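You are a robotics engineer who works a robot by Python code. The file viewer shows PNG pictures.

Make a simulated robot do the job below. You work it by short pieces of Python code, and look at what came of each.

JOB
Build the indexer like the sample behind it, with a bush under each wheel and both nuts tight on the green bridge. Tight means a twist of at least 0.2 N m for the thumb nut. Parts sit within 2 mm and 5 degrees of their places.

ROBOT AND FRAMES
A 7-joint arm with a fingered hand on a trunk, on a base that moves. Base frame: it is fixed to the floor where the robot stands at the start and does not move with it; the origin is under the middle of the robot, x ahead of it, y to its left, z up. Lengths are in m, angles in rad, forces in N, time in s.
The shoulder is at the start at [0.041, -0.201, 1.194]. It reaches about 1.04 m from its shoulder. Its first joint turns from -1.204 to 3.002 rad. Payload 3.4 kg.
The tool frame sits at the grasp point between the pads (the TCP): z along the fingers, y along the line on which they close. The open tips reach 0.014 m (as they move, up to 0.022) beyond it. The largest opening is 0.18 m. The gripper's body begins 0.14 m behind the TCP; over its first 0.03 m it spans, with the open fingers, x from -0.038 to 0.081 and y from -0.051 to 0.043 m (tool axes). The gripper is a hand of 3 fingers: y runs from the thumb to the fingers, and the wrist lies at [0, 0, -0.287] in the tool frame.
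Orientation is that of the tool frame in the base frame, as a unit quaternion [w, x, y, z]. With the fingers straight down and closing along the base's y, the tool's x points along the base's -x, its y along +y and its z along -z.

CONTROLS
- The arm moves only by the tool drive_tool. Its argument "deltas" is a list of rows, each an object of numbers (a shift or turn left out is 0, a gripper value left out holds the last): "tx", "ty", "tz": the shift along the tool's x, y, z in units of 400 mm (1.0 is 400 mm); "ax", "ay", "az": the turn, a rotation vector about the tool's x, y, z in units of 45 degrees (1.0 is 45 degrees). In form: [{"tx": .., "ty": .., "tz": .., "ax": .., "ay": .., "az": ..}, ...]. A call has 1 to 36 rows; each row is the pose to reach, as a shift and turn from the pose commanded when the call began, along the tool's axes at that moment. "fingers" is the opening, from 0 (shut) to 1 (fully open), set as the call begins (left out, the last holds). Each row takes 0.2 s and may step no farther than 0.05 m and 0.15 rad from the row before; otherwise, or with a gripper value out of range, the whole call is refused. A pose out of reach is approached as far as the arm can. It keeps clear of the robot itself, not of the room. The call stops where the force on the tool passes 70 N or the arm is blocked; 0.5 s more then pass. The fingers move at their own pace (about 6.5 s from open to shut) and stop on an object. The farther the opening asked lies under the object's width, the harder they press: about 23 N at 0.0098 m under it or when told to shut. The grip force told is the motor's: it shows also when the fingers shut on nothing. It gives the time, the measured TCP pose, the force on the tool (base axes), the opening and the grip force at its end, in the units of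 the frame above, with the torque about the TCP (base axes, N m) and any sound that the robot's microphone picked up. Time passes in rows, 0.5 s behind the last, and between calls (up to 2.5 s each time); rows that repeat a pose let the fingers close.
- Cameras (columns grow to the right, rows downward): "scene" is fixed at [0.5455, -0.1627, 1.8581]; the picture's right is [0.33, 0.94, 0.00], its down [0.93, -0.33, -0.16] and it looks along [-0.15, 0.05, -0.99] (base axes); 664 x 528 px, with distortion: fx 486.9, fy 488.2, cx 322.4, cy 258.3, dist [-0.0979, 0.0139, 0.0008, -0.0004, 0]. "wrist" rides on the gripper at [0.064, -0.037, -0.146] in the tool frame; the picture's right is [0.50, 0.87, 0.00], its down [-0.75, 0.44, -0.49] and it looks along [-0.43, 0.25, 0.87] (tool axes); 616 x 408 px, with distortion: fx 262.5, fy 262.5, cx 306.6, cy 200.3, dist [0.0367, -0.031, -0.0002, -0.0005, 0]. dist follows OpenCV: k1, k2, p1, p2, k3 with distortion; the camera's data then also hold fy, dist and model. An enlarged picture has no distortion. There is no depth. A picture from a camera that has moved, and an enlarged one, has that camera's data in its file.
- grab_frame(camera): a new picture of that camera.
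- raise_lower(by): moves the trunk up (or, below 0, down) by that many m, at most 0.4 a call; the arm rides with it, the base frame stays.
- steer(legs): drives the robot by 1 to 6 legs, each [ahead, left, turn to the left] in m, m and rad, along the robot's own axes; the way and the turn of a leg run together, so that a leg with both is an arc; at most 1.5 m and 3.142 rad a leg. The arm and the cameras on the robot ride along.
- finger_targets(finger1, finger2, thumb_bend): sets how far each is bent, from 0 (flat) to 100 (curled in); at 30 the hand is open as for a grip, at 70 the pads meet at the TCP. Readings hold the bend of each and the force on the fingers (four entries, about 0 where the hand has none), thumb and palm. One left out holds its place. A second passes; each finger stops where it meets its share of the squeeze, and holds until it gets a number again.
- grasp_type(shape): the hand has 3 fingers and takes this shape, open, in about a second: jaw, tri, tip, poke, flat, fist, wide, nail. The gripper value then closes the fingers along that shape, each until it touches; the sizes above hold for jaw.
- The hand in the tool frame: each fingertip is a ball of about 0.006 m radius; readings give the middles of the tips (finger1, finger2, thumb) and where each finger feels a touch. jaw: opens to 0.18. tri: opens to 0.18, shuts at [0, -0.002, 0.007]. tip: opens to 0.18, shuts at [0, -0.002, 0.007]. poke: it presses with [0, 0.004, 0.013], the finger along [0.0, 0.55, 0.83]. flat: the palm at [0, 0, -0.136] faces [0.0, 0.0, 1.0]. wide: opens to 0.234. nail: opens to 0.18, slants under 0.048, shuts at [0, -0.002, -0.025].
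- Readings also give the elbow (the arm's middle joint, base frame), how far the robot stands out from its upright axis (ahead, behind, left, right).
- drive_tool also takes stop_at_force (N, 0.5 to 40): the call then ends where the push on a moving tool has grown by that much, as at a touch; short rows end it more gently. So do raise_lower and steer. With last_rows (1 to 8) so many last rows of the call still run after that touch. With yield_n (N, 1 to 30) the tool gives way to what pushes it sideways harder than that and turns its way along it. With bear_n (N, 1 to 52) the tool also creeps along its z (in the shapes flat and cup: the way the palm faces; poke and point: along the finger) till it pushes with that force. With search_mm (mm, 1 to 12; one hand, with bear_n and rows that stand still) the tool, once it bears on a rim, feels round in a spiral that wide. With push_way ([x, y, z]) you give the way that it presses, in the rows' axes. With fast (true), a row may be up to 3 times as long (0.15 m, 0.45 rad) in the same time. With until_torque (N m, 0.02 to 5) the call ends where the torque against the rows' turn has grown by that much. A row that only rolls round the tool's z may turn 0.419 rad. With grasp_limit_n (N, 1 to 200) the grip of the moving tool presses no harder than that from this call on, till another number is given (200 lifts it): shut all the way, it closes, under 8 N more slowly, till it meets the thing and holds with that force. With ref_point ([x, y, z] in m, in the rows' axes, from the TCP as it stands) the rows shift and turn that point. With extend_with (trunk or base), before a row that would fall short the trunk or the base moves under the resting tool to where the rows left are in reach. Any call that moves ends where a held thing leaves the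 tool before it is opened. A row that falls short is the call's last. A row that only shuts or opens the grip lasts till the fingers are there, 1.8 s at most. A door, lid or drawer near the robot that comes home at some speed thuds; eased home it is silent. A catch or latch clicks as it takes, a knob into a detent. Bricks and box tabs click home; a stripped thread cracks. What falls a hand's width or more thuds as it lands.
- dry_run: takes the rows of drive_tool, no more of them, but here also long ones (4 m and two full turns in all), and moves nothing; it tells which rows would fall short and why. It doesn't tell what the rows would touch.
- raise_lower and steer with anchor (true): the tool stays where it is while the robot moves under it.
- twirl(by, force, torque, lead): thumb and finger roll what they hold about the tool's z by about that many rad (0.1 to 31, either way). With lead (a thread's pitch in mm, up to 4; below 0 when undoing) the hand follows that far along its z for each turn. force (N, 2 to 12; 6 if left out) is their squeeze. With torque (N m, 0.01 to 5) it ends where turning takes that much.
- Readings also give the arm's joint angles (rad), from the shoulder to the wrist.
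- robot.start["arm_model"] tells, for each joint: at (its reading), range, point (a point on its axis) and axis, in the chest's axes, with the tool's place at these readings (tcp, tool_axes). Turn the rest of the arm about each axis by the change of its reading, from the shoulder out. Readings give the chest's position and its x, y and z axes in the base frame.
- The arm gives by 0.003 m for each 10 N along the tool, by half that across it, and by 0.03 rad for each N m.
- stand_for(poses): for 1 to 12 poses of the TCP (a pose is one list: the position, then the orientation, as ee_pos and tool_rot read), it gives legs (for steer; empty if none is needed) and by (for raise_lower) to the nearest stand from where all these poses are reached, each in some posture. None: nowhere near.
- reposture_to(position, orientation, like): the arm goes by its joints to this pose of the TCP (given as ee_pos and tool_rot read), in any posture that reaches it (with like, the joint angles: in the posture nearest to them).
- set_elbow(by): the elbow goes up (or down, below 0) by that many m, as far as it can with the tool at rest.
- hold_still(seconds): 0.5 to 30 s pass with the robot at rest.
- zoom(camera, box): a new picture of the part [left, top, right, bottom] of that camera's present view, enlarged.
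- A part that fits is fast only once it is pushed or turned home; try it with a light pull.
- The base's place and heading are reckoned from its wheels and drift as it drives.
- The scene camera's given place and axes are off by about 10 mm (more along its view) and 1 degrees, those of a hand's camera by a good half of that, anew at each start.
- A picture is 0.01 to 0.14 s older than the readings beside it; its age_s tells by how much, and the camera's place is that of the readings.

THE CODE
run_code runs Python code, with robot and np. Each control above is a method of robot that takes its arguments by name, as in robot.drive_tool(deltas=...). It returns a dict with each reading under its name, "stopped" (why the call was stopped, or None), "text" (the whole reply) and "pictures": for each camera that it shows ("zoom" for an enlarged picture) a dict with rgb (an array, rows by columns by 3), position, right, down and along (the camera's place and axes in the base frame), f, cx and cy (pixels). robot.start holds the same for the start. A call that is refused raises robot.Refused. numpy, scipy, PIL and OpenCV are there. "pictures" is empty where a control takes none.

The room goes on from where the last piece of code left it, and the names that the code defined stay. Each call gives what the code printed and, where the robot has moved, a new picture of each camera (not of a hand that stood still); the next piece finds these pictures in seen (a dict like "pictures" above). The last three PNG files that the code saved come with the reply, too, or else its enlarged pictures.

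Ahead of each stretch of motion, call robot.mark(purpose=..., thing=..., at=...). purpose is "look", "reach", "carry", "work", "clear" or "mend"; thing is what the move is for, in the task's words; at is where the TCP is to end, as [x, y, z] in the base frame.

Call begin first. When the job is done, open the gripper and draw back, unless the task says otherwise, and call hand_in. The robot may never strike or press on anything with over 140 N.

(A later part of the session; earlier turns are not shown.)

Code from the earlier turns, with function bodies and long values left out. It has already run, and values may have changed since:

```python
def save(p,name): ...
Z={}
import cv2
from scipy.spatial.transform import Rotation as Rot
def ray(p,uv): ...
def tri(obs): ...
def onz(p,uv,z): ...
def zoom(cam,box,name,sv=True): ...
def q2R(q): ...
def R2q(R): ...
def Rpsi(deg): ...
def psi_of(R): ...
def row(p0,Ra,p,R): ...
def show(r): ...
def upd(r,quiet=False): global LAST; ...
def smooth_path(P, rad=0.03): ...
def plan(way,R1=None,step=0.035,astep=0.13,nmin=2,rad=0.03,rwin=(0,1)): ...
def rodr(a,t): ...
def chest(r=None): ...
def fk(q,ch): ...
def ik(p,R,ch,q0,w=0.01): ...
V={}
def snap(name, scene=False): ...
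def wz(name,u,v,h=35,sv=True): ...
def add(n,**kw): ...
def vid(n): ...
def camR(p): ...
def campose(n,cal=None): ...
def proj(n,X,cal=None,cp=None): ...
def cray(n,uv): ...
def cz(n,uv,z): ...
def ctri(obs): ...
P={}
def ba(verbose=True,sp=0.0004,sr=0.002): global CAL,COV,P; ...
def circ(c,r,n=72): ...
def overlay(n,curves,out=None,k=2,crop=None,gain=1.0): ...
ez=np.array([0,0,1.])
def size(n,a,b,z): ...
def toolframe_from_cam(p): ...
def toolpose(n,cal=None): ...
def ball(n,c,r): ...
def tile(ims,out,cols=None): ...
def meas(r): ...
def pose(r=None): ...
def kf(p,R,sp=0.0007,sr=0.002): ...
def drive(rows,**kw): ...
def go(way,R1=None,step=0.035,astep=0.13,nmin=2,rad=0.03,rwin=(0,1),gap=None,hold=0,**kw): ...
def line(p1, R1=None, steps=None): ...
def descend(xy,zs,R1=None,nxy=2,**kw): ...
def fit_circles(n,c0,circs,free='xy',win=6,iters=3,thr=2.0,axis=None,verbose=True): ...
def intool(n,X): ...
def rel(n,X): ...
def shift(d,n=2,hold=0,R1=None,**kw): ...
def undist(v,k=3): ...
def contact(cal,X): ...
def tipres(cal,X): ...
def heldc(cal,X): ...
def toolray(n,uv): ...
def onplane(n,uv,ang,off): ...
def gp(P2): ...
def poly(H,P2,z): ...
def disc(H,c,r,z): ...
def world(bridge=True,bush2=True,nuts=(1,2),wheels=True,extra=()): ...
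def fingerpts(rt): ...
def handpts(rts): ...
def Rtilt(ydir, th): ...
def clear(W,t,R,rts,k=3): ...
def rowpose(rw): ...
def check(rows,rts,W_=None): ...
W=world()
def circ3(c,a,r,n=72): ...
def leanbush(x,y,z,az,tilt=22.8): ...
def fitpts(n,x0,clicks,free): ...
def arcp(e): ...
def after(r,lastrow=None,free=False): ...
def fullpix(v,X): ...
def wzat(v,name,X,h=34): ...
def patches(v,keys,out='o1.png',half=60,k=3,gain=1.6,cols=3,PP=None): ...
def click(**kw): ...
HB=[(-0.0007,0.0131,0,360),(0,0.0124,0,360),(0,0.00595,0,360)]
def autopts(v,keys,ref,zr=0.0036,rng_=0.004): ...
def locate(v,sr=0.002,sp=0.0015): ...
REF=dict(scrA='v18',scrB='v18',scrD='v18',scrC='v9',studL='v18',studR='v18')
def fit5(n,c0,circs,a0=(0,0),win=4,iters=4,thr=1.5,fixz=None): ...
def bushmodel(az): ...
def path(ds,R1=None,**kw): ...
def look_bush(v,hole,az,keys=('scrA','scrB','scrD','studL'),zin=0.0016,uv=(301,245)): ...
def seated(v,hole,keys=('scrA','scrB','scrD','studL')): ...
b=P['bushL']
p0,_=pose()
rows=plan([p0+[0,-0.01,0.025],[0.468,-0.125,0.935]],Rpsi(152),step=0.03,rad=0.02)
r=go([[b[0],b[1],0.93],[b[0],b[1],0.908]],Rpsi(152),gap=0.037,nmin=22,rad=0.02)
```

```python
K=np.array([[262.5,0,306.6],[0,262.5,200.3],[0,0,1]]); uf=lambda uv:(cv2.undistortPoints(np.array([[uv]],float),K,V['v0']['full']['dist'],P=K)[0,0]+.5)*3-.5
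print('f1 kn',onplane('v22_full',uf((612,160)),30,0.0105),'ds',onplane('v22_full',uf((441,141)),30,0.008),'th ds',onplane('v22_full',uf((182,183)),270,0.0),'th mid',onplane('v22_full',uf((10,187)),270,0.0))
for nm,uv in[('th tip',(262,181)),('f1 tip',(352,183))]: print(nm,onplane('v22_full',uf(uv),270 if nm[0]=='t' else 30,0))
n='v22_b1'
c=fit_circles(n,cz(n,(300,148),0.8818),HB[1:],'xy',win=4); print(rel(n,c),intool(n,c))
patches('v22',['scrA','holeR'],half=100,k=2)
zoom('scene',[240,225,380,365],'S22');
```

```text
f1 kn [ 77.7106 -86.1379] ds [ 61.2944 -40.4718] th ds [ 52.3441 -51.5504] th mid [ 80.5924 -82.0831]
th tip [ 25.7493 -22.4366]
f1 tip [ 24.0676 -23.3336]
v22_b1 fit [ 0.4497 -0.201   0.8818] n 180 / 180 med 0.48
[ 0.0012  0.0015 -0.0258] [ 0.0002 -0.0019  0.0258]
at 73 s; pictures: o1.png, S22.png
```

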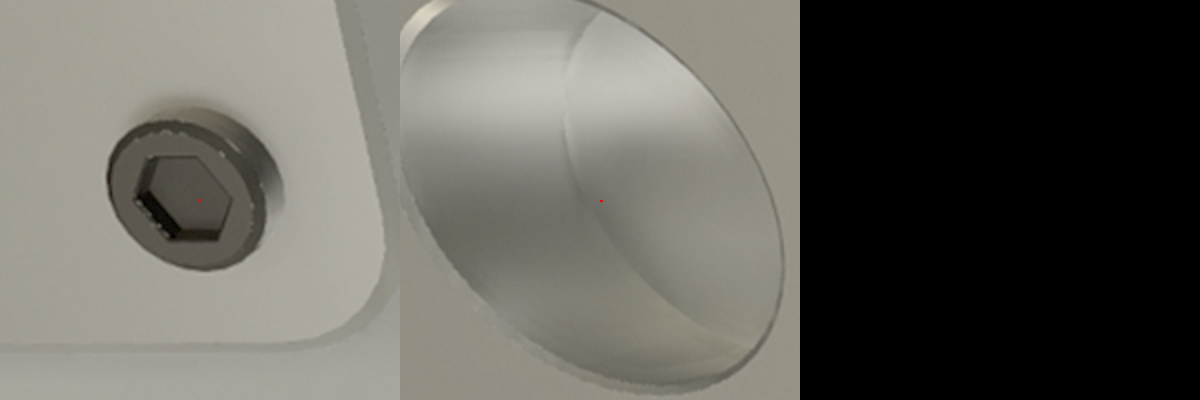

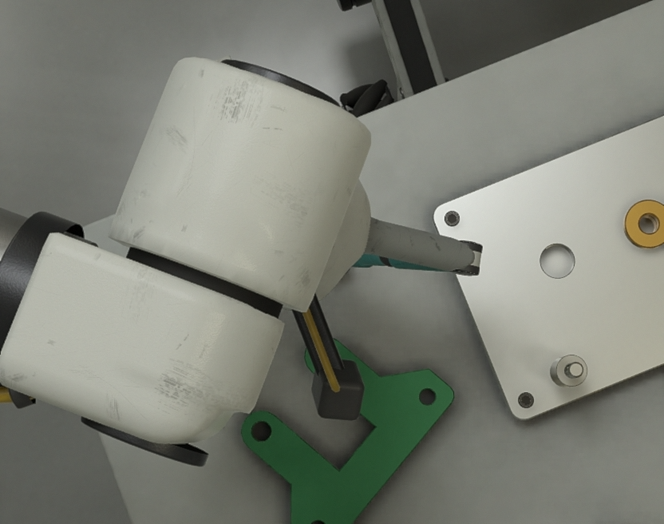

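```python
p0,_=pose()
r=go([p0+[0.0012,0.0012,-0.047]],Rpsi(152),nmin=7)
snap('v23'); undist('v23'); n='v23_b1'; wz(n,308,198,45,False)
t,R=toolpose(n); c=fit_circles(n,np.array([t[0],t[1],0.8818]),HB[1:],'xy',win=16,iters=6); c=fit_circles(n,c,HB[1:],'xyz',win=4); print(rel(n,c),intool(n,c))
overlay(n,[circ(c,.0124),circ(c,.00595)]+[ball(n,t+R@q,0.006) for q in Z[n]['tips']],'o1.png',gain=1.4)
```

```text
7 rows
t 75.1 pos [ 0.45   -0.2013  0.8621] psi 152.23 zaxis [ 0.0015 -0.0024 -1.    ] F [-1.1, -0.7, -0.6] T [-0.01, -0.01, -0.03] gap 0.0366 grip 0.1 ff [0.0, 0.1, 0.0, 0.0, 0.0, 0.1] stopped None
   extra {"joints allow a turn about the tool's z of": [3.142, -2.793]}
   EST [ 0.4504 -0.2012  0.8615] psi 152.01 [ 0.0003 -0.0002 -1.    ]
v23_b1 fit [ 0.4489 -0.2013  0.8818] n 173 / 180 med 0.37
v23_b1 fit [ 0.4494 -0.2012  0.8826] n 177 / 180 med 0.28
[-0.001   0.0008  0.021 ] [-0.0011 -0.0002 -0.021 ]
at 75 s; pictures: scene, wrist, o1.png
```

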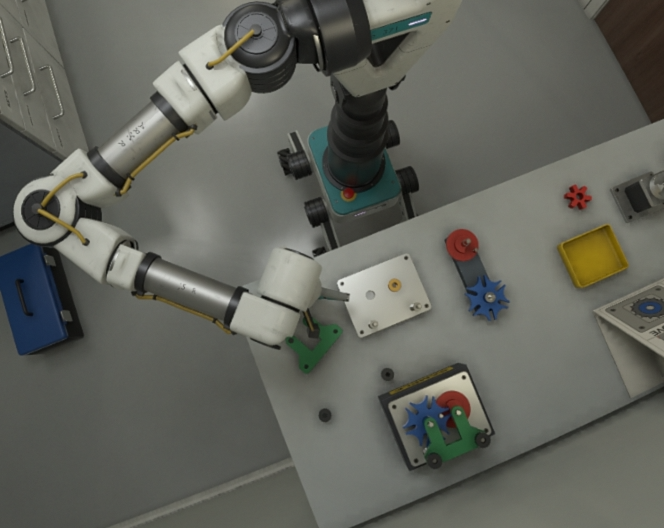

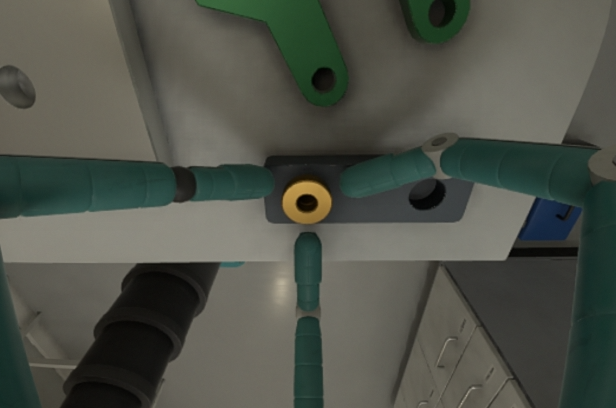

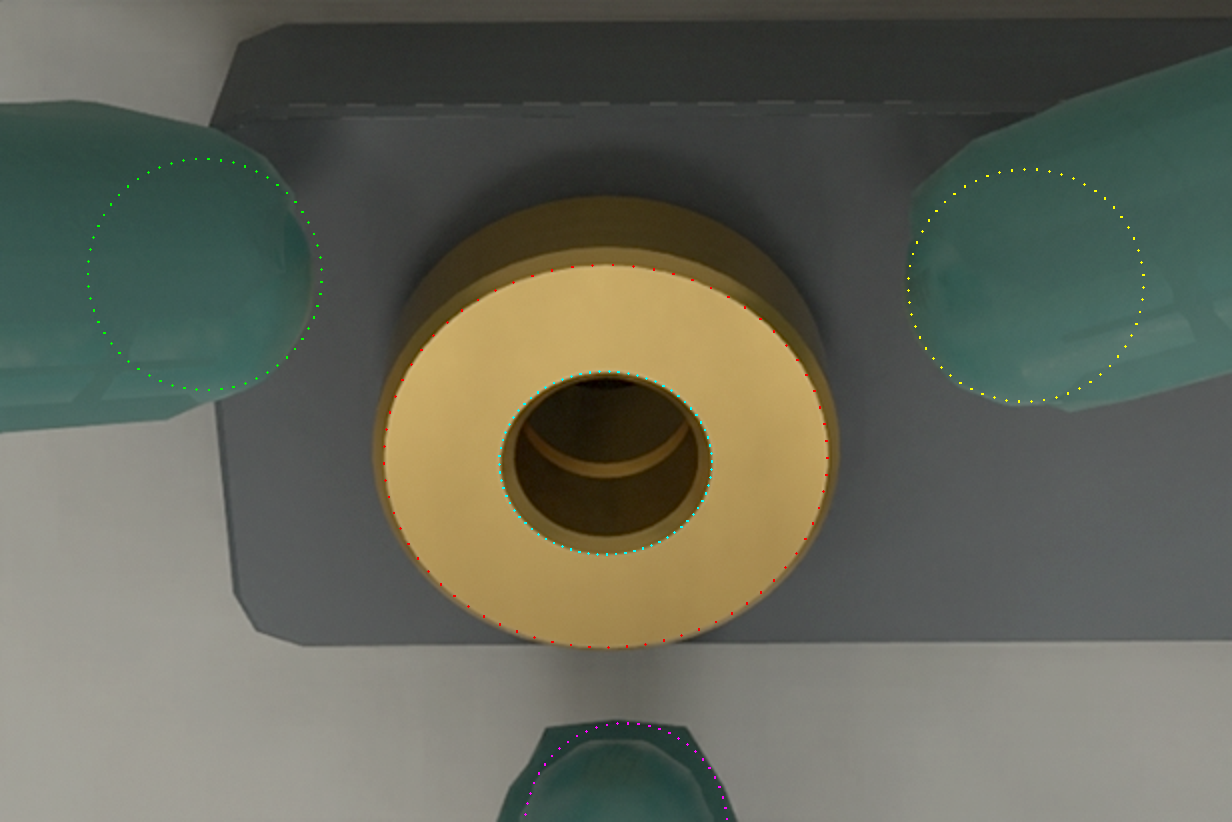

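```python
r=path([(-0.6,0.3,-0.5),(-1.0,0.5,-1.5),(-1,.5,-2.5),(-1,.5,-3.5),(-1,.5,-4.3),(-1,.5,-5),(-1,.5,-5.7),(-1,.5,-6.4),(-1,.5,-7),(-1,.5,-7.5)],gap=0.0315,stop_at_force=3)
print(r['fingertips'],r.get('touch'))
snap('v24'); n='v24_b1'; wz(n,308,198,45,False)
t,R=toolpose(n); c=fit_circles(n,np.array([t[0],t[1],0.8818]),HB[1:],'xy',win=16,iters=6); c=fit_circles(n,c,HB[1:],'xyz',win=4); print(rel(n,c),intool(n,c))
overlay(n,[circ(c,.0124),circ(c,.00595)]+[ball(n,t+R@q,0.006) for q in Z[n]['tips']],'o1.png',gain=1.4)
```

```text
t 78.0 pos [ 0.4488 -0.1994  0.8573] psi 152.23 zaxis [ 0.0039 -0.001  -1.    ] F [-0.3, -1.1, 1.7] T [-0.01, -0.03, 0.01] gap 0.0315 grip 0.1 ff [0.0, 0.0, 0.0, 0.1, 1.5, 0.0] stopped stopped in row 10: the force on the tool changed by as much as was asked; the commanded pose now lies on the row's line, as far along as the tool got
   extra {'touch': [None, None, [-0.0011, -0.0206, -0.0182]], "joints allow a turn about the tool's z of": [3.142, -2.793], 'stopped in row 10': "the force on the tool changed by as much as was asked; the commanded pose now lies on the row's line, as far along as the tool got"}
   EST [ 0.4491 -0.1997  0.8567] psi 152.04 [ 0.0009 -0.0002 -1.    ]
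[[0.0188, 0.0106, -0.025], [-0.0192, 0.0112, -0.0249], [-0.0001, -0.0217, -0.0247]] [None, None, [-0.0011, -0.0206, -0.0182]]
v24_b1 fit [ 0.4488 -0.2006  0.8818] n 165 / 180 med 0.22
v24_b1 fit [ 0.4495 -0.2005  0.883 ] n 172 / 180 med 0.49
[ 0.0001 -0.0006  0.0269] [ 0.0005  0.0004 -0.0269]
at 78 s; pictures: scene, wrist, o1.png
```

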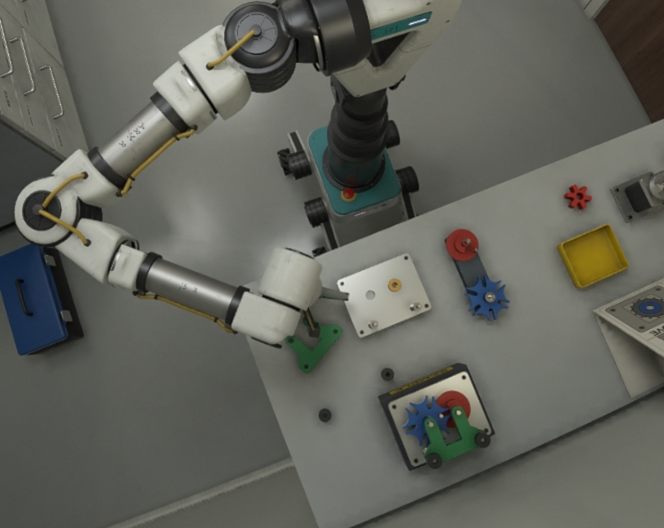

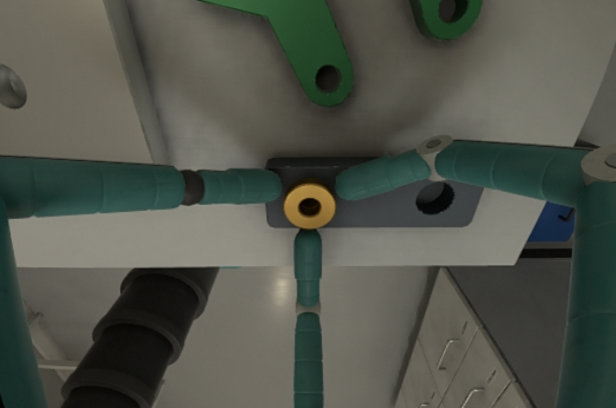

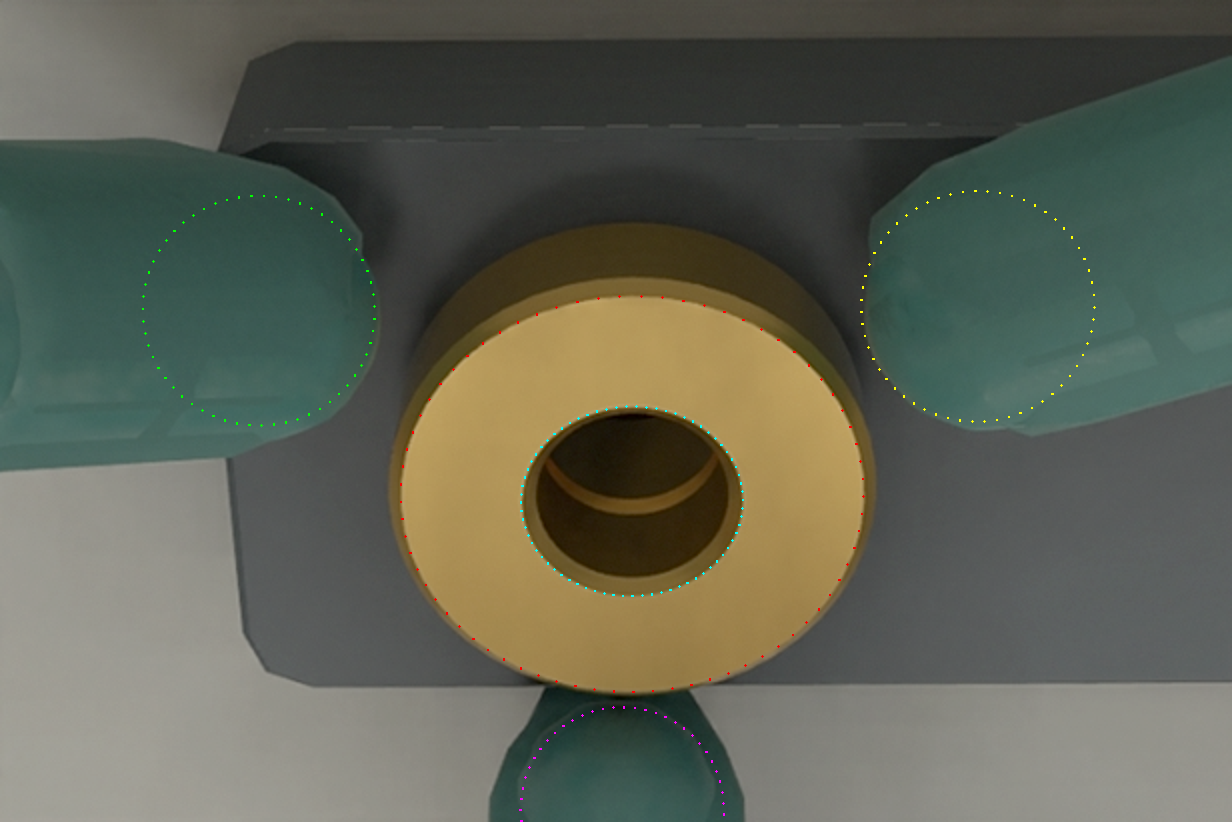

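```python
r=path([(0,-0.4,0)]*5,gap=0,grasp_limit_n=5,bear_n=3)
print(r['fingertips'],r.get('touch'))
snap('v25'); n='v25_b1'; wz(n,308,198,45,False)
t,R=toolpose(n); c=fit_circles(n,np.array([t[0],t[1],t[2]+0.027]),HB[1:],'xy',win=16,iters=6); x,pp=fit5(n,c,bushmodel(2)); print(intool(n,x[:3]))
overlay(n,[pp]+[ball(n,t+R@q,0.006) for q in Z[n]['tips']],'o1.png',gain=1.4)
```

```text
t 79.6 pos [ 0.4495 -0.2001  0.8552] psi 152.23 zaxis [ 0.0039 -0.001  -1.    ] F [1.2, 0.7, 4.9] T [0.03, 0.05, -0.03] gap 0.0228 grip 5.0 ff [4.9, 4.4, 0.1, 0.0, 7.0, 0.1] stopped None
   extra {'mean force': [0.25, 0.47, 2.3], 'touch': [[0.0122, 0.007, -0.0255], [-0.0115, 0.0068, -0.0245], [-0.0001, -0.0128, -0.0224]], "joints allow a turn about the tool's z of": [3.142, -2.793]}
   EST [ 0.4495 -0.2003  0.8542] psi 152.07 [ 0.0015 -0.0004 -1.    ]
[[0.0164, 0.0087, -0.0254], [-0.0154, 0.0082, -0.0253], [0.0002, -0.0156, -0.0265]] [[0.0122, 0.007, -0.0255], [-0.0115, 0.0068, -0.0245], [-0.0001, -0.0128, -0.0224]]
v25_b1 fit [ 0.4491 -0.2016  0.8801] n 151 / 180 med 0.31
v25_b1 fit [ 0.4496 -0.2016  0.8808 -0.0052 -0.0032] n 253 / 300 med 0.27
[ 0.0007  0.0008 -0.0277]
at 80 s; pictures: scene, wrist, o1.png
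```

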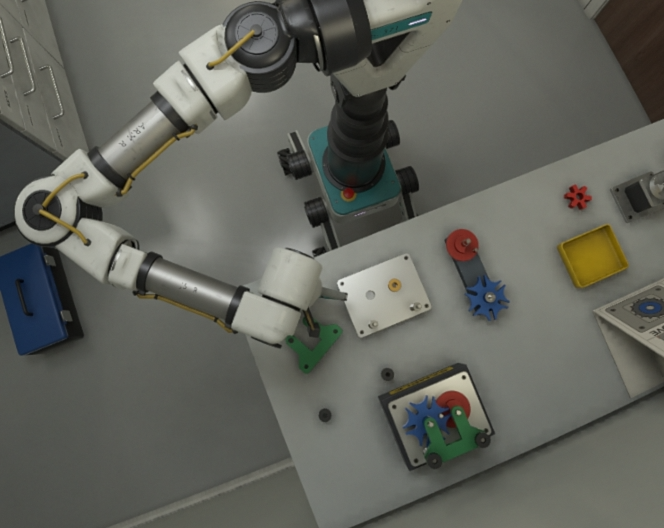

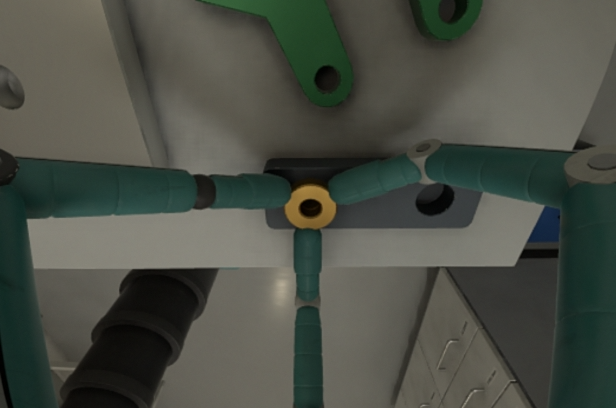

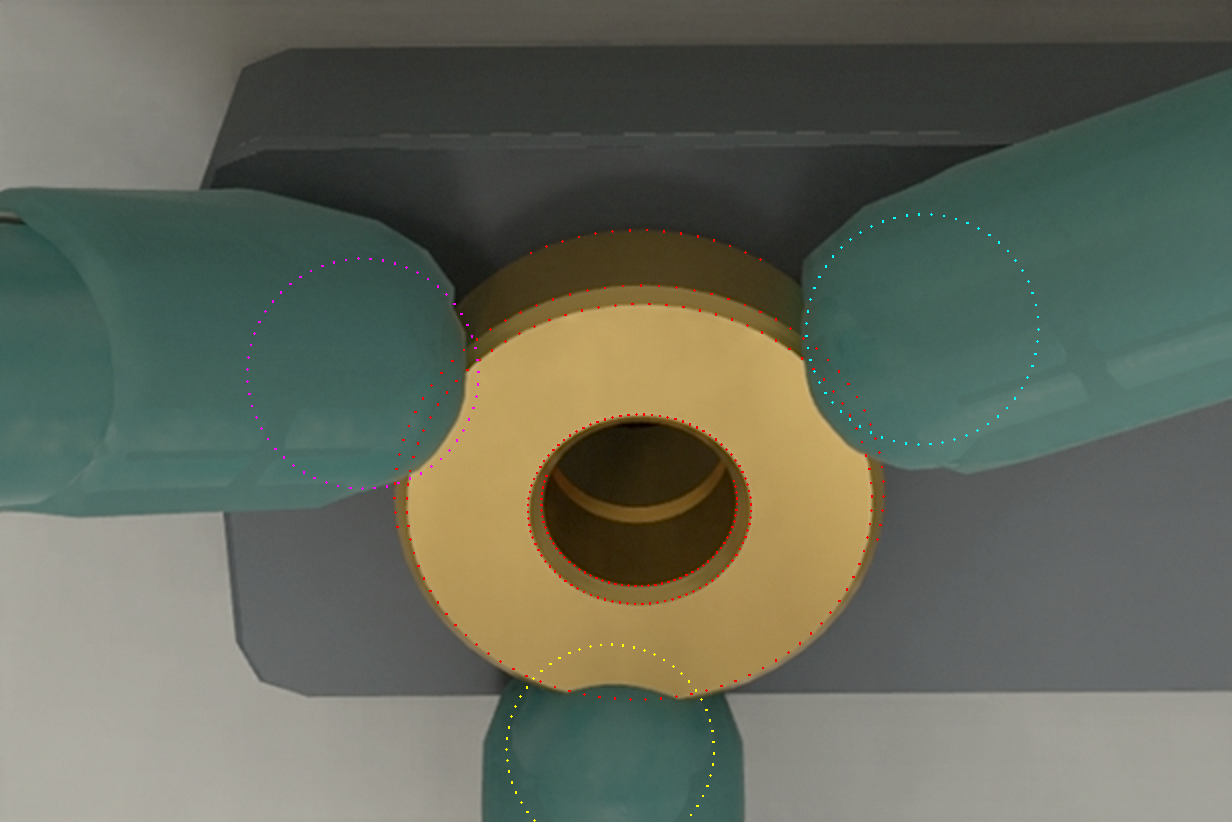

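```python
h=P['holeR']; robot.mark(purpose='carry',thing='second bush',at=[h[0],h[1],0.857])
r=path([(0,-0.2,2.5),(0,-0.4,6),(0,-0.4,9)])
print(r['fingertips'],r.get('touch'))
snap('v26'); n='v26_b1'; wz(n,308,198,45,False)
t,R=toolpose(n); c=fit_circles(n,np.array([t[0],t[1],t[2]+0.027]),HB[1:],'xy',win=16,iters=6); x,pp=fit5(n,c,bushmodel(2),win=6); print(intool(n,x[:3]))
overlay(n,[pp]+[ball(n,t+R@q,0.006) for q in Z[n]['tips']],'o1.png',gain=1.4)
```

```text
t 80.8 pos [ 0.4506 -0.2005  0.8638] psi 152.23 zaxis [ 0.0015 -0.0024 -1.    ] F [-0.5, 0.0, 0.4] T [0.03, -0.01, 0.02] gap 0.0191 grip 4.9 ff [0.0, 0.0, 0.0, 0.0, 0.0, 0.0] stopped None
   extra {"joints allow a turn about the tool's z of": [3.142, -2.793]}
   EST [ 0.4497 -0.2007  0.8633] psi 152.09 [ 0.0018 -0.0006 -1.    ]
[[0.0133, 0.0078, -0.0278], [-0.0116, 0.0068, -0.026], [-0.0005, -0.0142, -0.0262]] None
v26_b1 fit [ 0.4499 -0.2014  0.8903] n 41 / 180 med 0.81
v26_b1 fit [ 0.449  -0.2016  0.8885  0.0562 -0.0649] n 68 / 300 med 0.57
[ 0.0003  0.0006 -0.0252]
at 81 s; pictures: scene, wrist, o1.png
```

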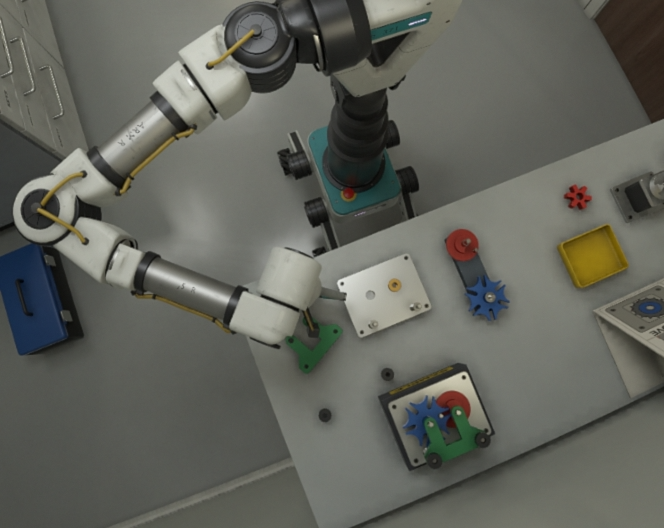

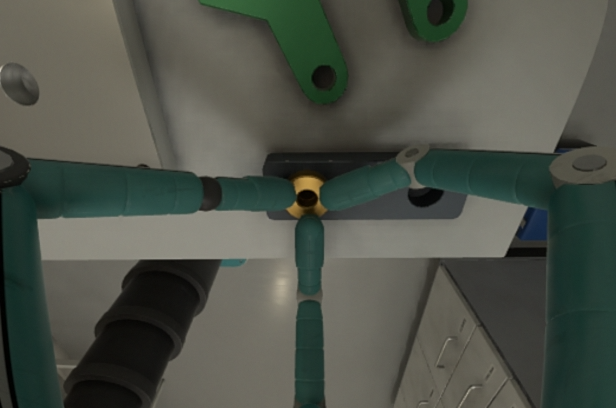

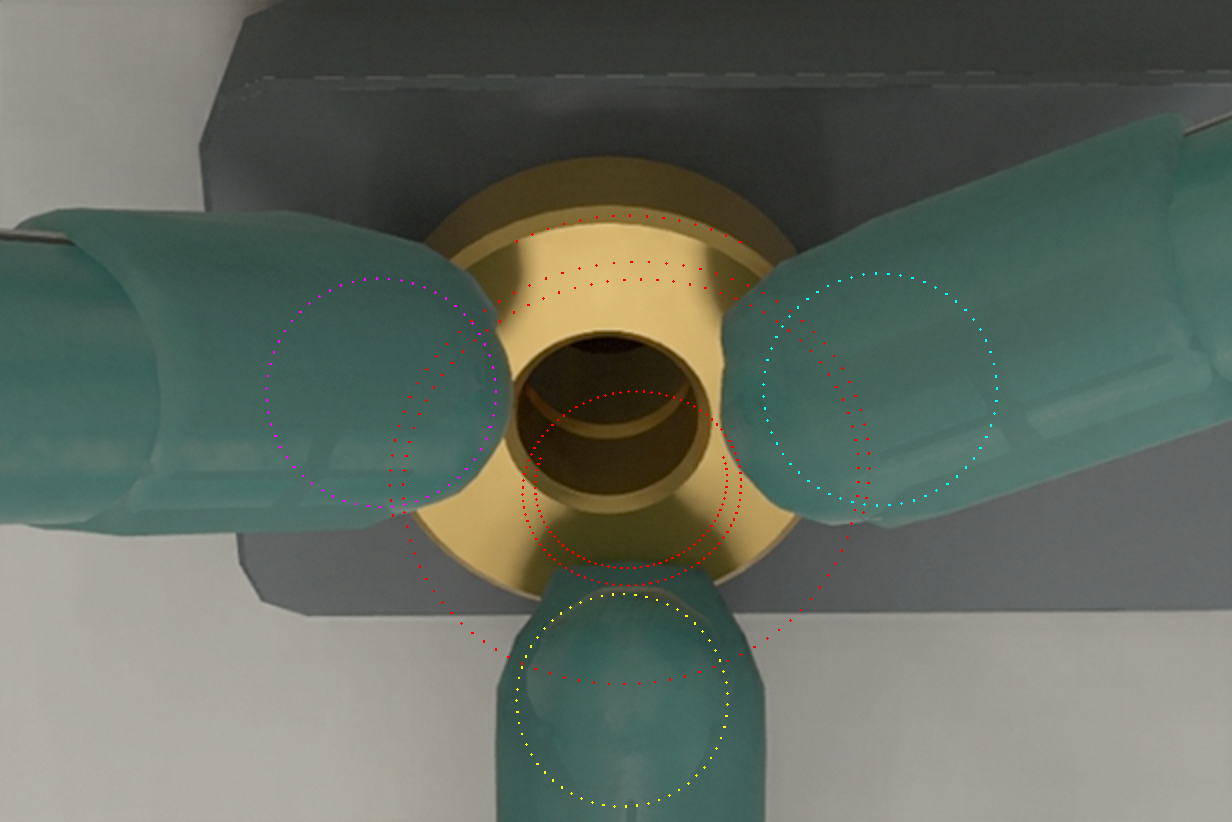

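```python
n='v26_b1'; c=fit_circles(n,cz(n,(304,211),0.8818),HB[1:],'xy',win=4); c=fit_circles(n,c,HB[1:],'xyz',win=3); d=rel(n,c); print(d,intool(n,c))
robot.mark(purpose='mend',thing='second bush',at=[b[0],b[1],0.856])
RT=Rtilt(242,1.8); p0,_=pose()
g=p0+d-RT@np.array([0.0002,-0.0002,-0.0255]); print(g)
rows=[row(p0,pose()[1],p0+[0,0,0.001],Rpsi(152))]*1+[row(p0,pose()[1],p0+(g-p0)*[u,u,0]+[0,0,0.001],Rtilt(242,1.8*u)) for u in(0.2,0.4,0.6,0.8,1)]+[row(p0,pose()[1],p0+(g-p0)*[1,1,u],RT) for u in(0.1,0.4,0.75,1)]
r=drive(rows,fingers=0.0315/0.18)
print(r['fingertips'],r.get('touch'))
def lookb(v,z=0.027,az=2):
    snap(v); n=v+'_b1'; wz(n,308,198,45,False)
    t,R=toolpose(n); c=fit_circles(n,t+R@[0,0,-z],HB[1:],'xy',win=16,iters=6,verbose=False); x,pp=fit5(n,c,bushmodel(az),win=6); print('in tool',intool(n,x[:3])*1000,'px',proj(n,x[:3]))
    overlay(n,[pp]+[ball(n,t+R@q,0.006) for q in Z[n]['tips']],'o1.png',gain=1.4); return x
x=lookb('v27',0.0255)
```

```text
v26_b1 fit [ 0.4494 -0.2002  0.8818] n 124 / 180 med 0.27
v26_b1 fit [ 0.4493 -0.2002  0.8816] n 125 / 180 med 0.29
[0.0002 0.0008 0.0183] [-0.0001 -0.0008 -0.0183]
[ 0.45   -0.1993  0.8562]
t 83.5 pos [ 0.4482 -0.1991  0.8567] psi 151.76 zaxis [ 0.0107  0.0262 -0.9996] F [-0.2, -0.4, 1.0] T [-0.01, 0.0, 0.0] gap 0.0316 grip 0.2 ff [0.6, 0.0, 0.0, 0.0, 0.6, 0.0] stopped None
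   extra {'touch': [[0.0152, 0.0122, -0.0179], None, [0.0014, -0.0224, -0.017]], "joints allow a turn about the tool's z of": [3.142, -2.618]}
   EST [ 0.4493 -0.1996  0.8562] psi 151.96 [ 0.014   0.0275 -0.9995]
[[0.0185, 0.0108, -0.0248], [-0.0197, 0.0116, -0.0232], [-0.0002, -0.0233, -0.025]] [[0.0152, 0.0122, -0.0179], None, [0.0014, -0.0224, -0.017]]
v27_b1 fit [ 0.4503 -0.2011  0.8824 -0.005  -0.0001] n 285 / 300 med 0.26
in tool [  1.4154  -1.0782 -26.574 ] px [[307.9105 237.4916]]
at 84 s; pictures: scene, wrist, o1.png
```

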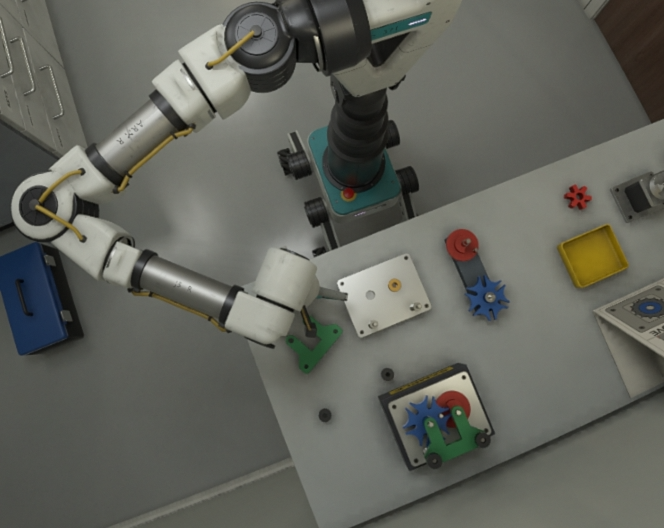

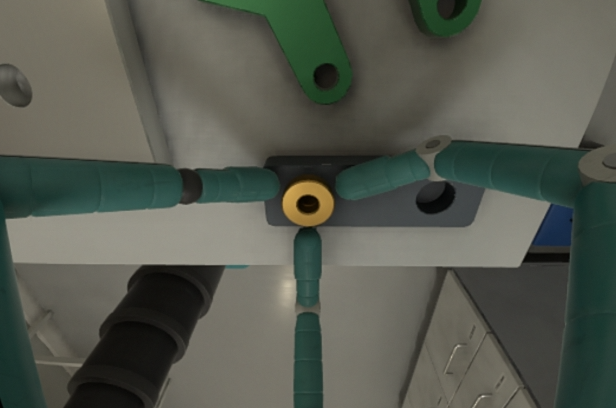

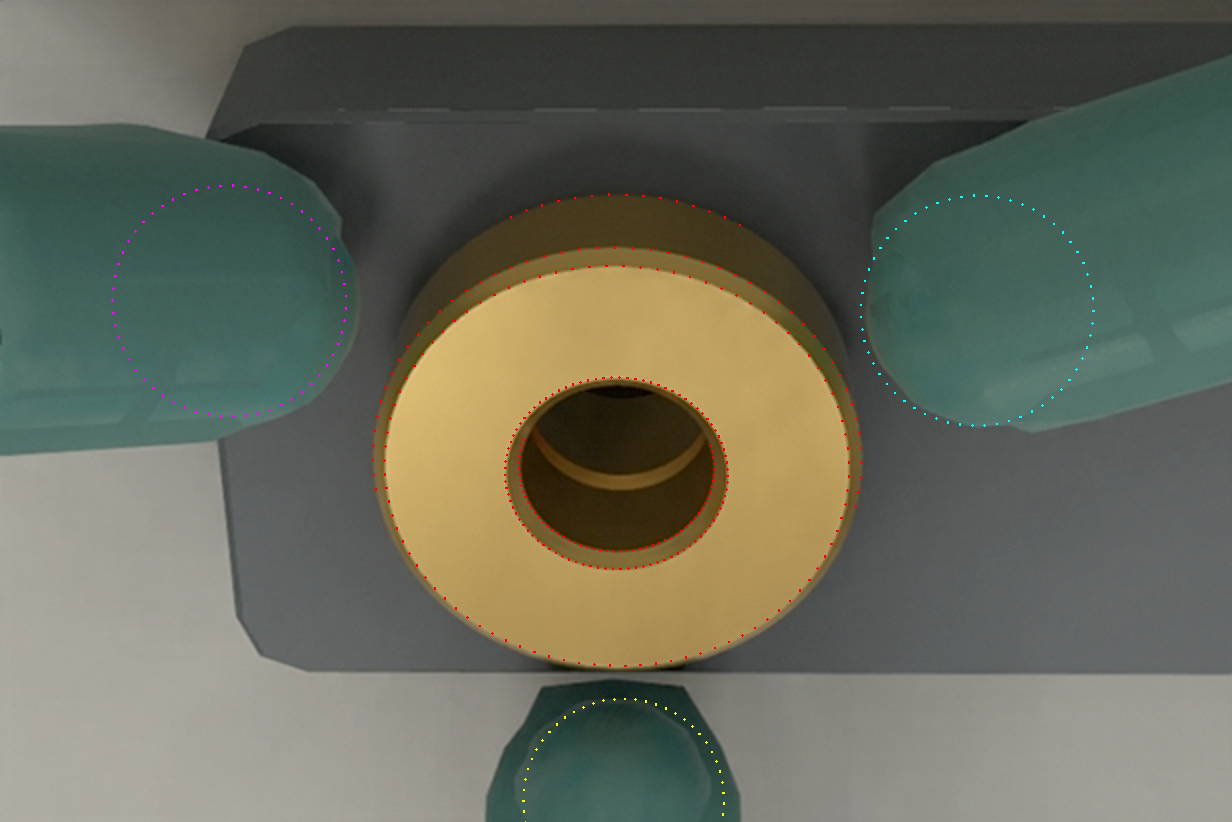

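```python
r=path([(1.6,-0.1,0.1)]*6,gap=0,grasp_limit_n=3)
print(r['fingertips'],r.get('touch'))
x=lookb('v28',0.0265)
```

```text
t 84.8 pos [ 0.448  -0.1992  0.8563] psi 151.76 zaxis [ 0.0063  0.0252 -0.9997] F [-3.7, -0.4, -0.3] T [0.0, -0.05, 0.01] gap 0.0253 grip 3.1 ff [1.9, 3.6, 0.0, 0.1, 2.0, 0.1] stopped None
   extra {'mean force': [-3.02, 0.15, 0.29], 'touch': [[0.0104, 0.0072, -0.025], [-0.0159, 0.0067, -0.0172], [0.0014, -0.0135, -0.0238]], "joints allow a turn about the tool's z of": [3.142, -2.618]}
   EST [ 0.45   -0.1998  0.8561] psi 151.94 [ 0.013   0.0273 -0.9995]
[[0.0149, 0.0089, -0.0246], [-0.0173, 0.0101, -0.0244], [0.0002, -0.0176, -0.0248]] [[0.0104, 0.0072, -0.025], [-0.0159, 0.0067, -0.0172], [0.0014, -0.0135, -0.0238]]
v28_b1 fit [ 0.4488 -0.2012  0.8829 -0.0174  0.0075] n 265 / 300 med 0.27
in tool [  0.2697  -0.4943 -27.4856] px [[307.3537 252.2019]]
at 85 s; pictures: scene, wrist, o1.png
```

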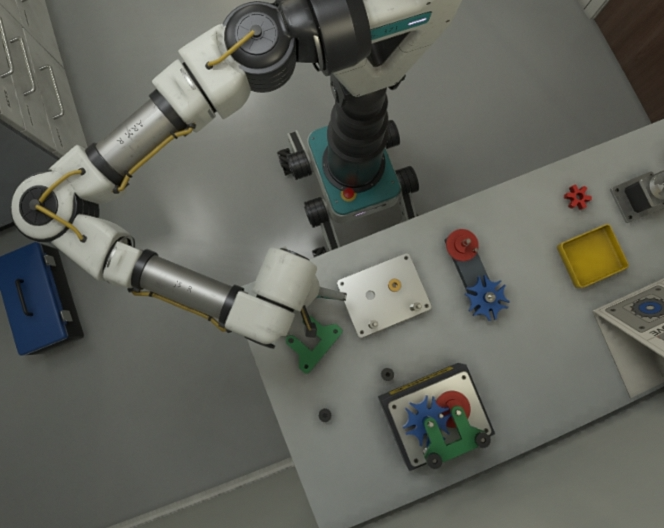

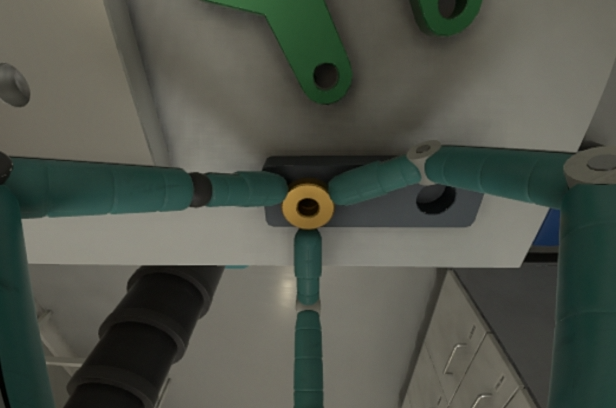

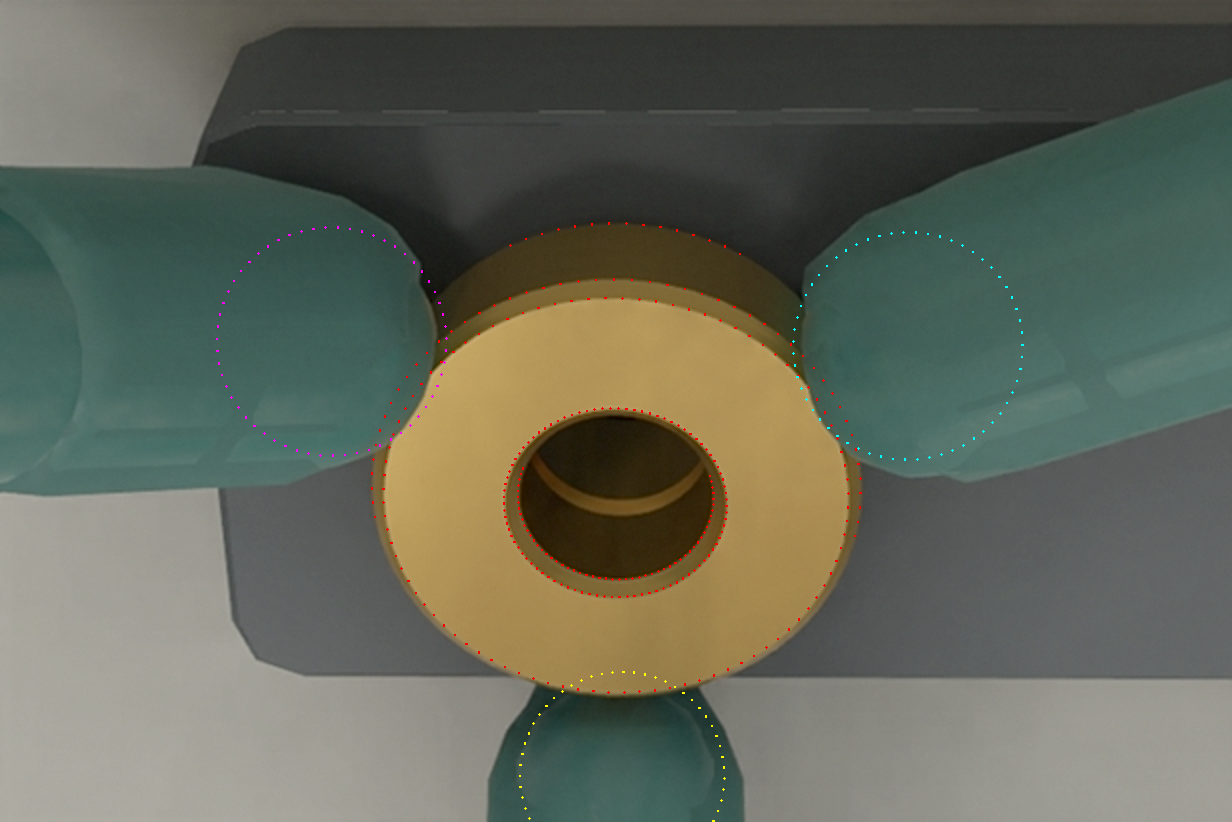

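```python
p0,Ra=pose(); cpt=p0+Ra@np.array([0.0078,-0.0045,-0.022]); rows=[]
for u in(0.5,1,1,1,1):
    E=Rot.from_rotvec(np.array([0,0.024*u,0])).as_matrix(); rows.append(row(p0,Ra,cpt+E@(p0-cpt)+[-0.0005*u,0,0],E@Ra))
r=drive(rows)
print(r['fingertips'],r.get('touch'))
x=lookb('v29',0.027)
```

```text
t 85.9 pos [ 0.4501 -0.2013  0.8557] psi 151.76 zaxis [-0.0121  0.034  -0.9994] F [-1.1, 0.1, 0.7] T [0.01, -0.03, -0.02] gap 0.024 grip 2.8 ff [1.8, 1.3, 0.0, 0.0, 2.0, 0.0] stopped None
   extra {'mean force': [-0.42, -0.12, 0.21], 'touch': [[0.0116, 0.0073, -0.0256], [-0.0109, 0.0063, -0.025], [0.0006, -0.0131, -0.0257]], "joints allow a turn about the tool's z of": [3.142, -2.618]}
   EST [ 0.4493 -0.2003  0.8559] psi 151.90 [-0.011   0.0281 -0.9995]
[[0.0149, 0.0089, -0.0246], [-0.0162, 0.0093, -0.0258], [0.0002, -0.0176, -0.0248]] [[0.0116, 0.0073, -0.0256], [-0.0109, 0.0063, -0.025], [0.0006, -0.0131, -0.0257]]
v29_b1 fit [ 0.4504 -0.2019  0.8814  0.014   0.0092] n 271 / 300 med 0.26
in tool [  0.157   -0.6013 -27.1665] px [[305.9447 250.9934]]
at 86 s; pictures: scene, wrist, o1.png
```

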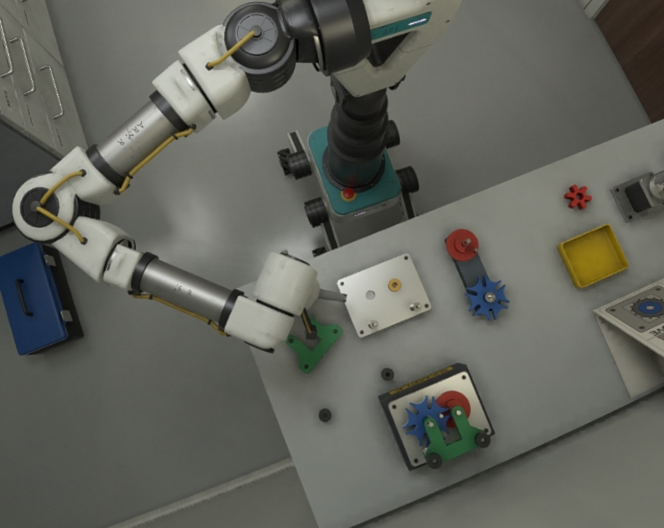

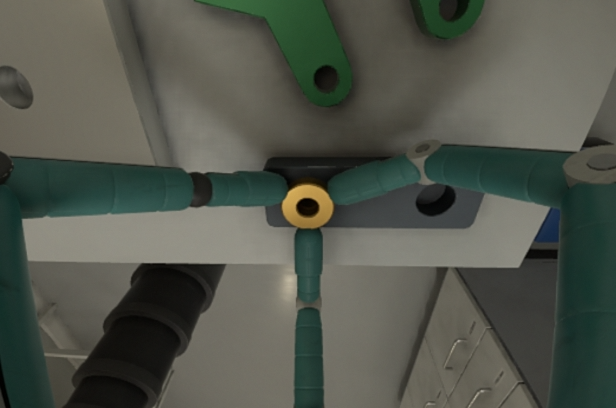

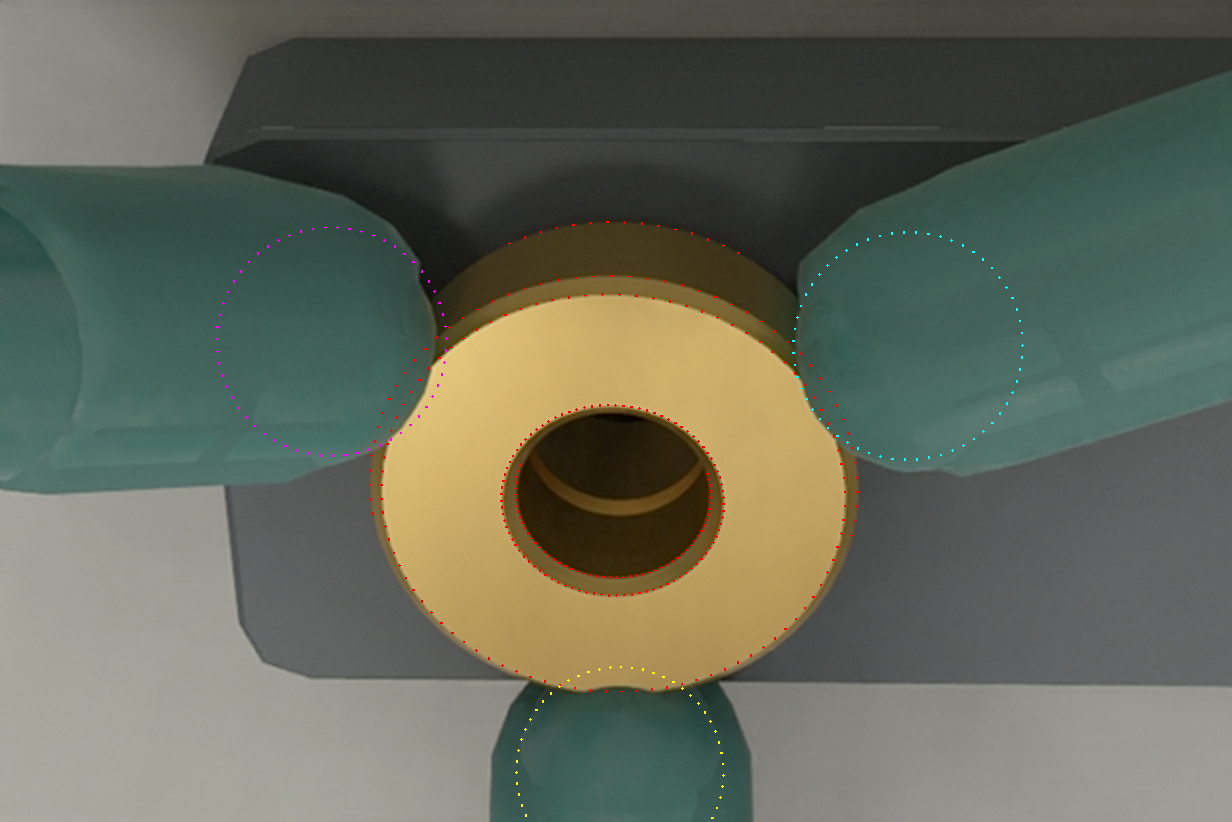

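```python
robot.mark(purpose='carry',thing='second bush',at=[h[0],h[1],0.857])
r=path([(0,0,0.5),(0,0,1.5),(0,0,3),(0,0,5),(0,0,7)],gap=0,grasp_limit_n=4)
print(r['fingertips'],r.get('touch'))
x=lookb('v30',0.027)
```

```text
t 87.5 pos [ 0.4508 -0.2001  0.8649] psi 151.87 zaxis [-0.0107  0.0315 -0.9994] F [-1.1, -0.8, 1.2] T [0.02, -0.02, 0.01] gap 0.0205 grip 4.2 ff [1.8, 2.3, 0.0, 0.0, 0.0, 0.1] stopped stopped in row 5: the held thing left the tool; the commanded pose is now the measured one
   extra {'touch': [[0.0104, 0.0061, -0.0185], [-0.0123, 0.0054, -0.0194], None], "joints allow a turn about the tool's z of": [3.142, -2.618], 'stopped in row 5': 'the held thing left the tool; the commanded pose is now the measured one'}
   EST [ 0.4506 -0.2003  0.8635] psi 151.89 [-0.0108  0.0287 -0.9995]
[[0.0142, 0.0083, -0.0243], [-0.0136, 0.0079, -0.0246], [0.0003, -0.0155, -0.0258]] [[0.0104, 0.0061, -0.0185], [-0.0123, 0.0054, -0.0194], None]
v30_b1 fit [ 0.451  -0.2014  0.8902 -0.0043  0.158 ] n 44 / 300 med 0.56
in tool [  0.3414  -0.3194 -28.2043] px [[309.1566 255.9485]]
at 88 s; pictures: scene, wrist, o1.png
```

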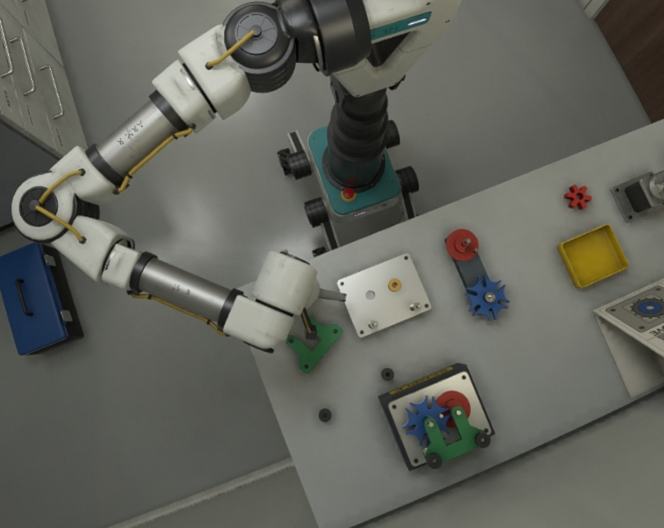

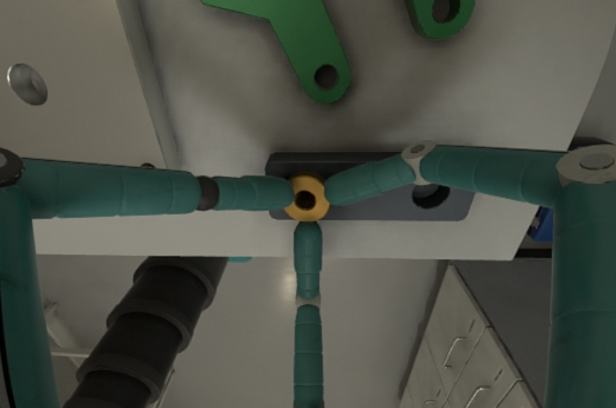

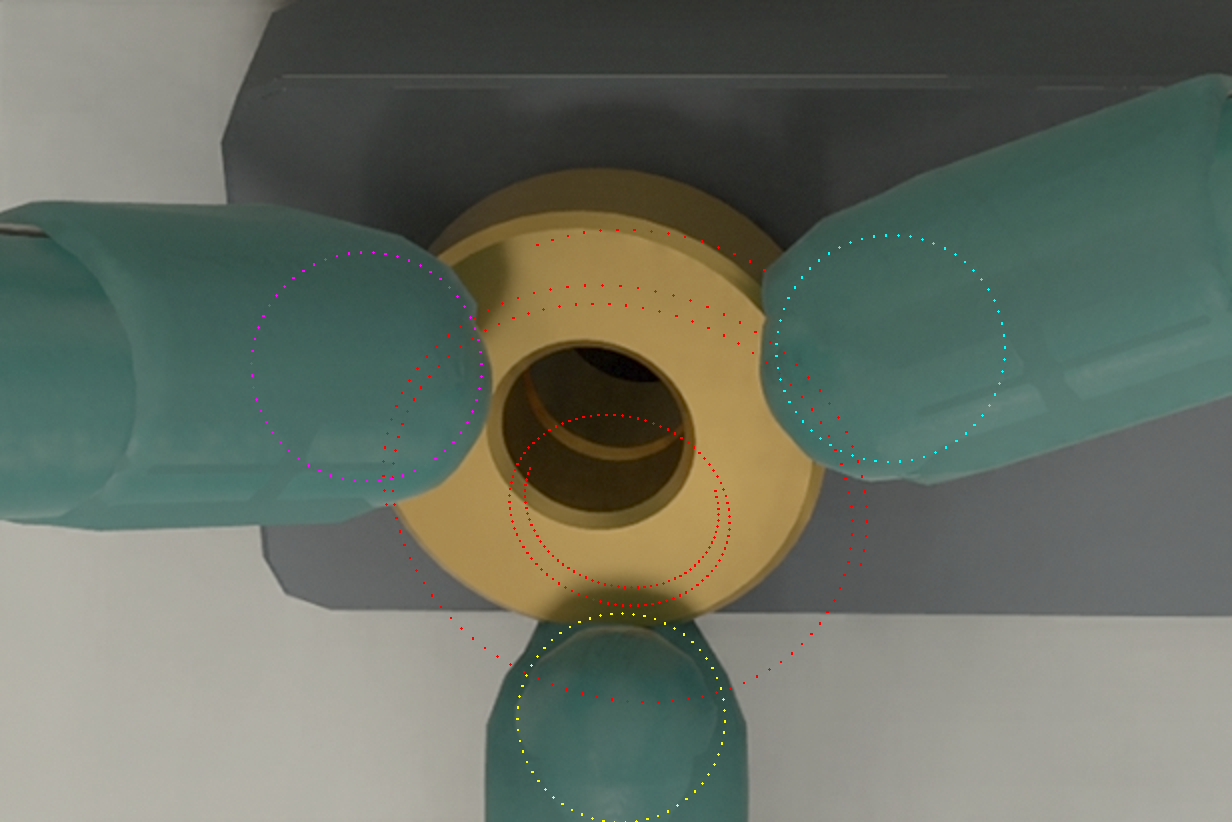

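```python
n='v30_b1'; t,R=toolpose(n)
for z0,a0 in[(0.884,(0.03,0.15)),(0.886,(0.05,0.2))]:
    x,pp=fit5(n,cz(n,(295.5,217),z0),bushmodel(2),a0=a0,win=8,iters=8); print(intool(n,x[:3])*1000)
overlay(n,[pp],'o1.png',gain=1.4)
for nm,az in(('f1',302),('f2',182),('th',62)):
    e=np.array([np.cos(np.radians(az)),np.sin(np.radians(az))]); print(nm,'rim top z',x[2]-0.013*(e@x[3:5]))
print('tips z',[(t+R@q)[2] for q in Z[n]['tips']])
for n,far,near,end,bu in[('v27_b1',(300,336),(300,60),(112,200),(307.9,237.5)),('v28_b1',(240,337.5),(300,61),(111,200),(307.4,252.2)),('v24_b1',(220,343),(300,70.5),(113,200),(316,250.5))]:
    t,R=toolpose(n); zr=t[2]+0.0180
    B=cz(n,bu,zr+0.008); print(n,[((cz(n,u,zr)-B)*1000)[:2] for u in(far,near,end)])
```

```text
v30_b1 fit [ 0.4513 -0.1996  0.8828  0.0559  0.1427] n 236 / 300 med 0.26
[ -0.0903  -1.8733 -20.7096]
v30_b1 fit [ 0.4513 -0.1996  0.8828  0.056   0.1427] n 236 / 300 med 0.26
[ -0.0909  -1.8724 -20.7077]
f1 rim top z 0.8839441395230135
f2 rim top z 0.8835490106971955
th rim top z 0.8807763422265538
tips z [np.float64(0.8857795340430257), np.float64(0.8867357658109218), np.float64(0.8881514227308044)]
v27_b1 [array([-18.544 ,   0.5726]), array([17.1259,  1.5033]), array([-0.6794, 22.4321])]
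v28_b1 [array([-17.2543,   7.8231]), array([18.8579,  1.5049]), array([ 1.1527, 22.542 ])]
v24_b1 [array([-18.3435,  10.8628]), array([17.5372,  2.27  ]), array([ 1.1179, 22.9257])]
at 88 s; pictures: o1.png
```

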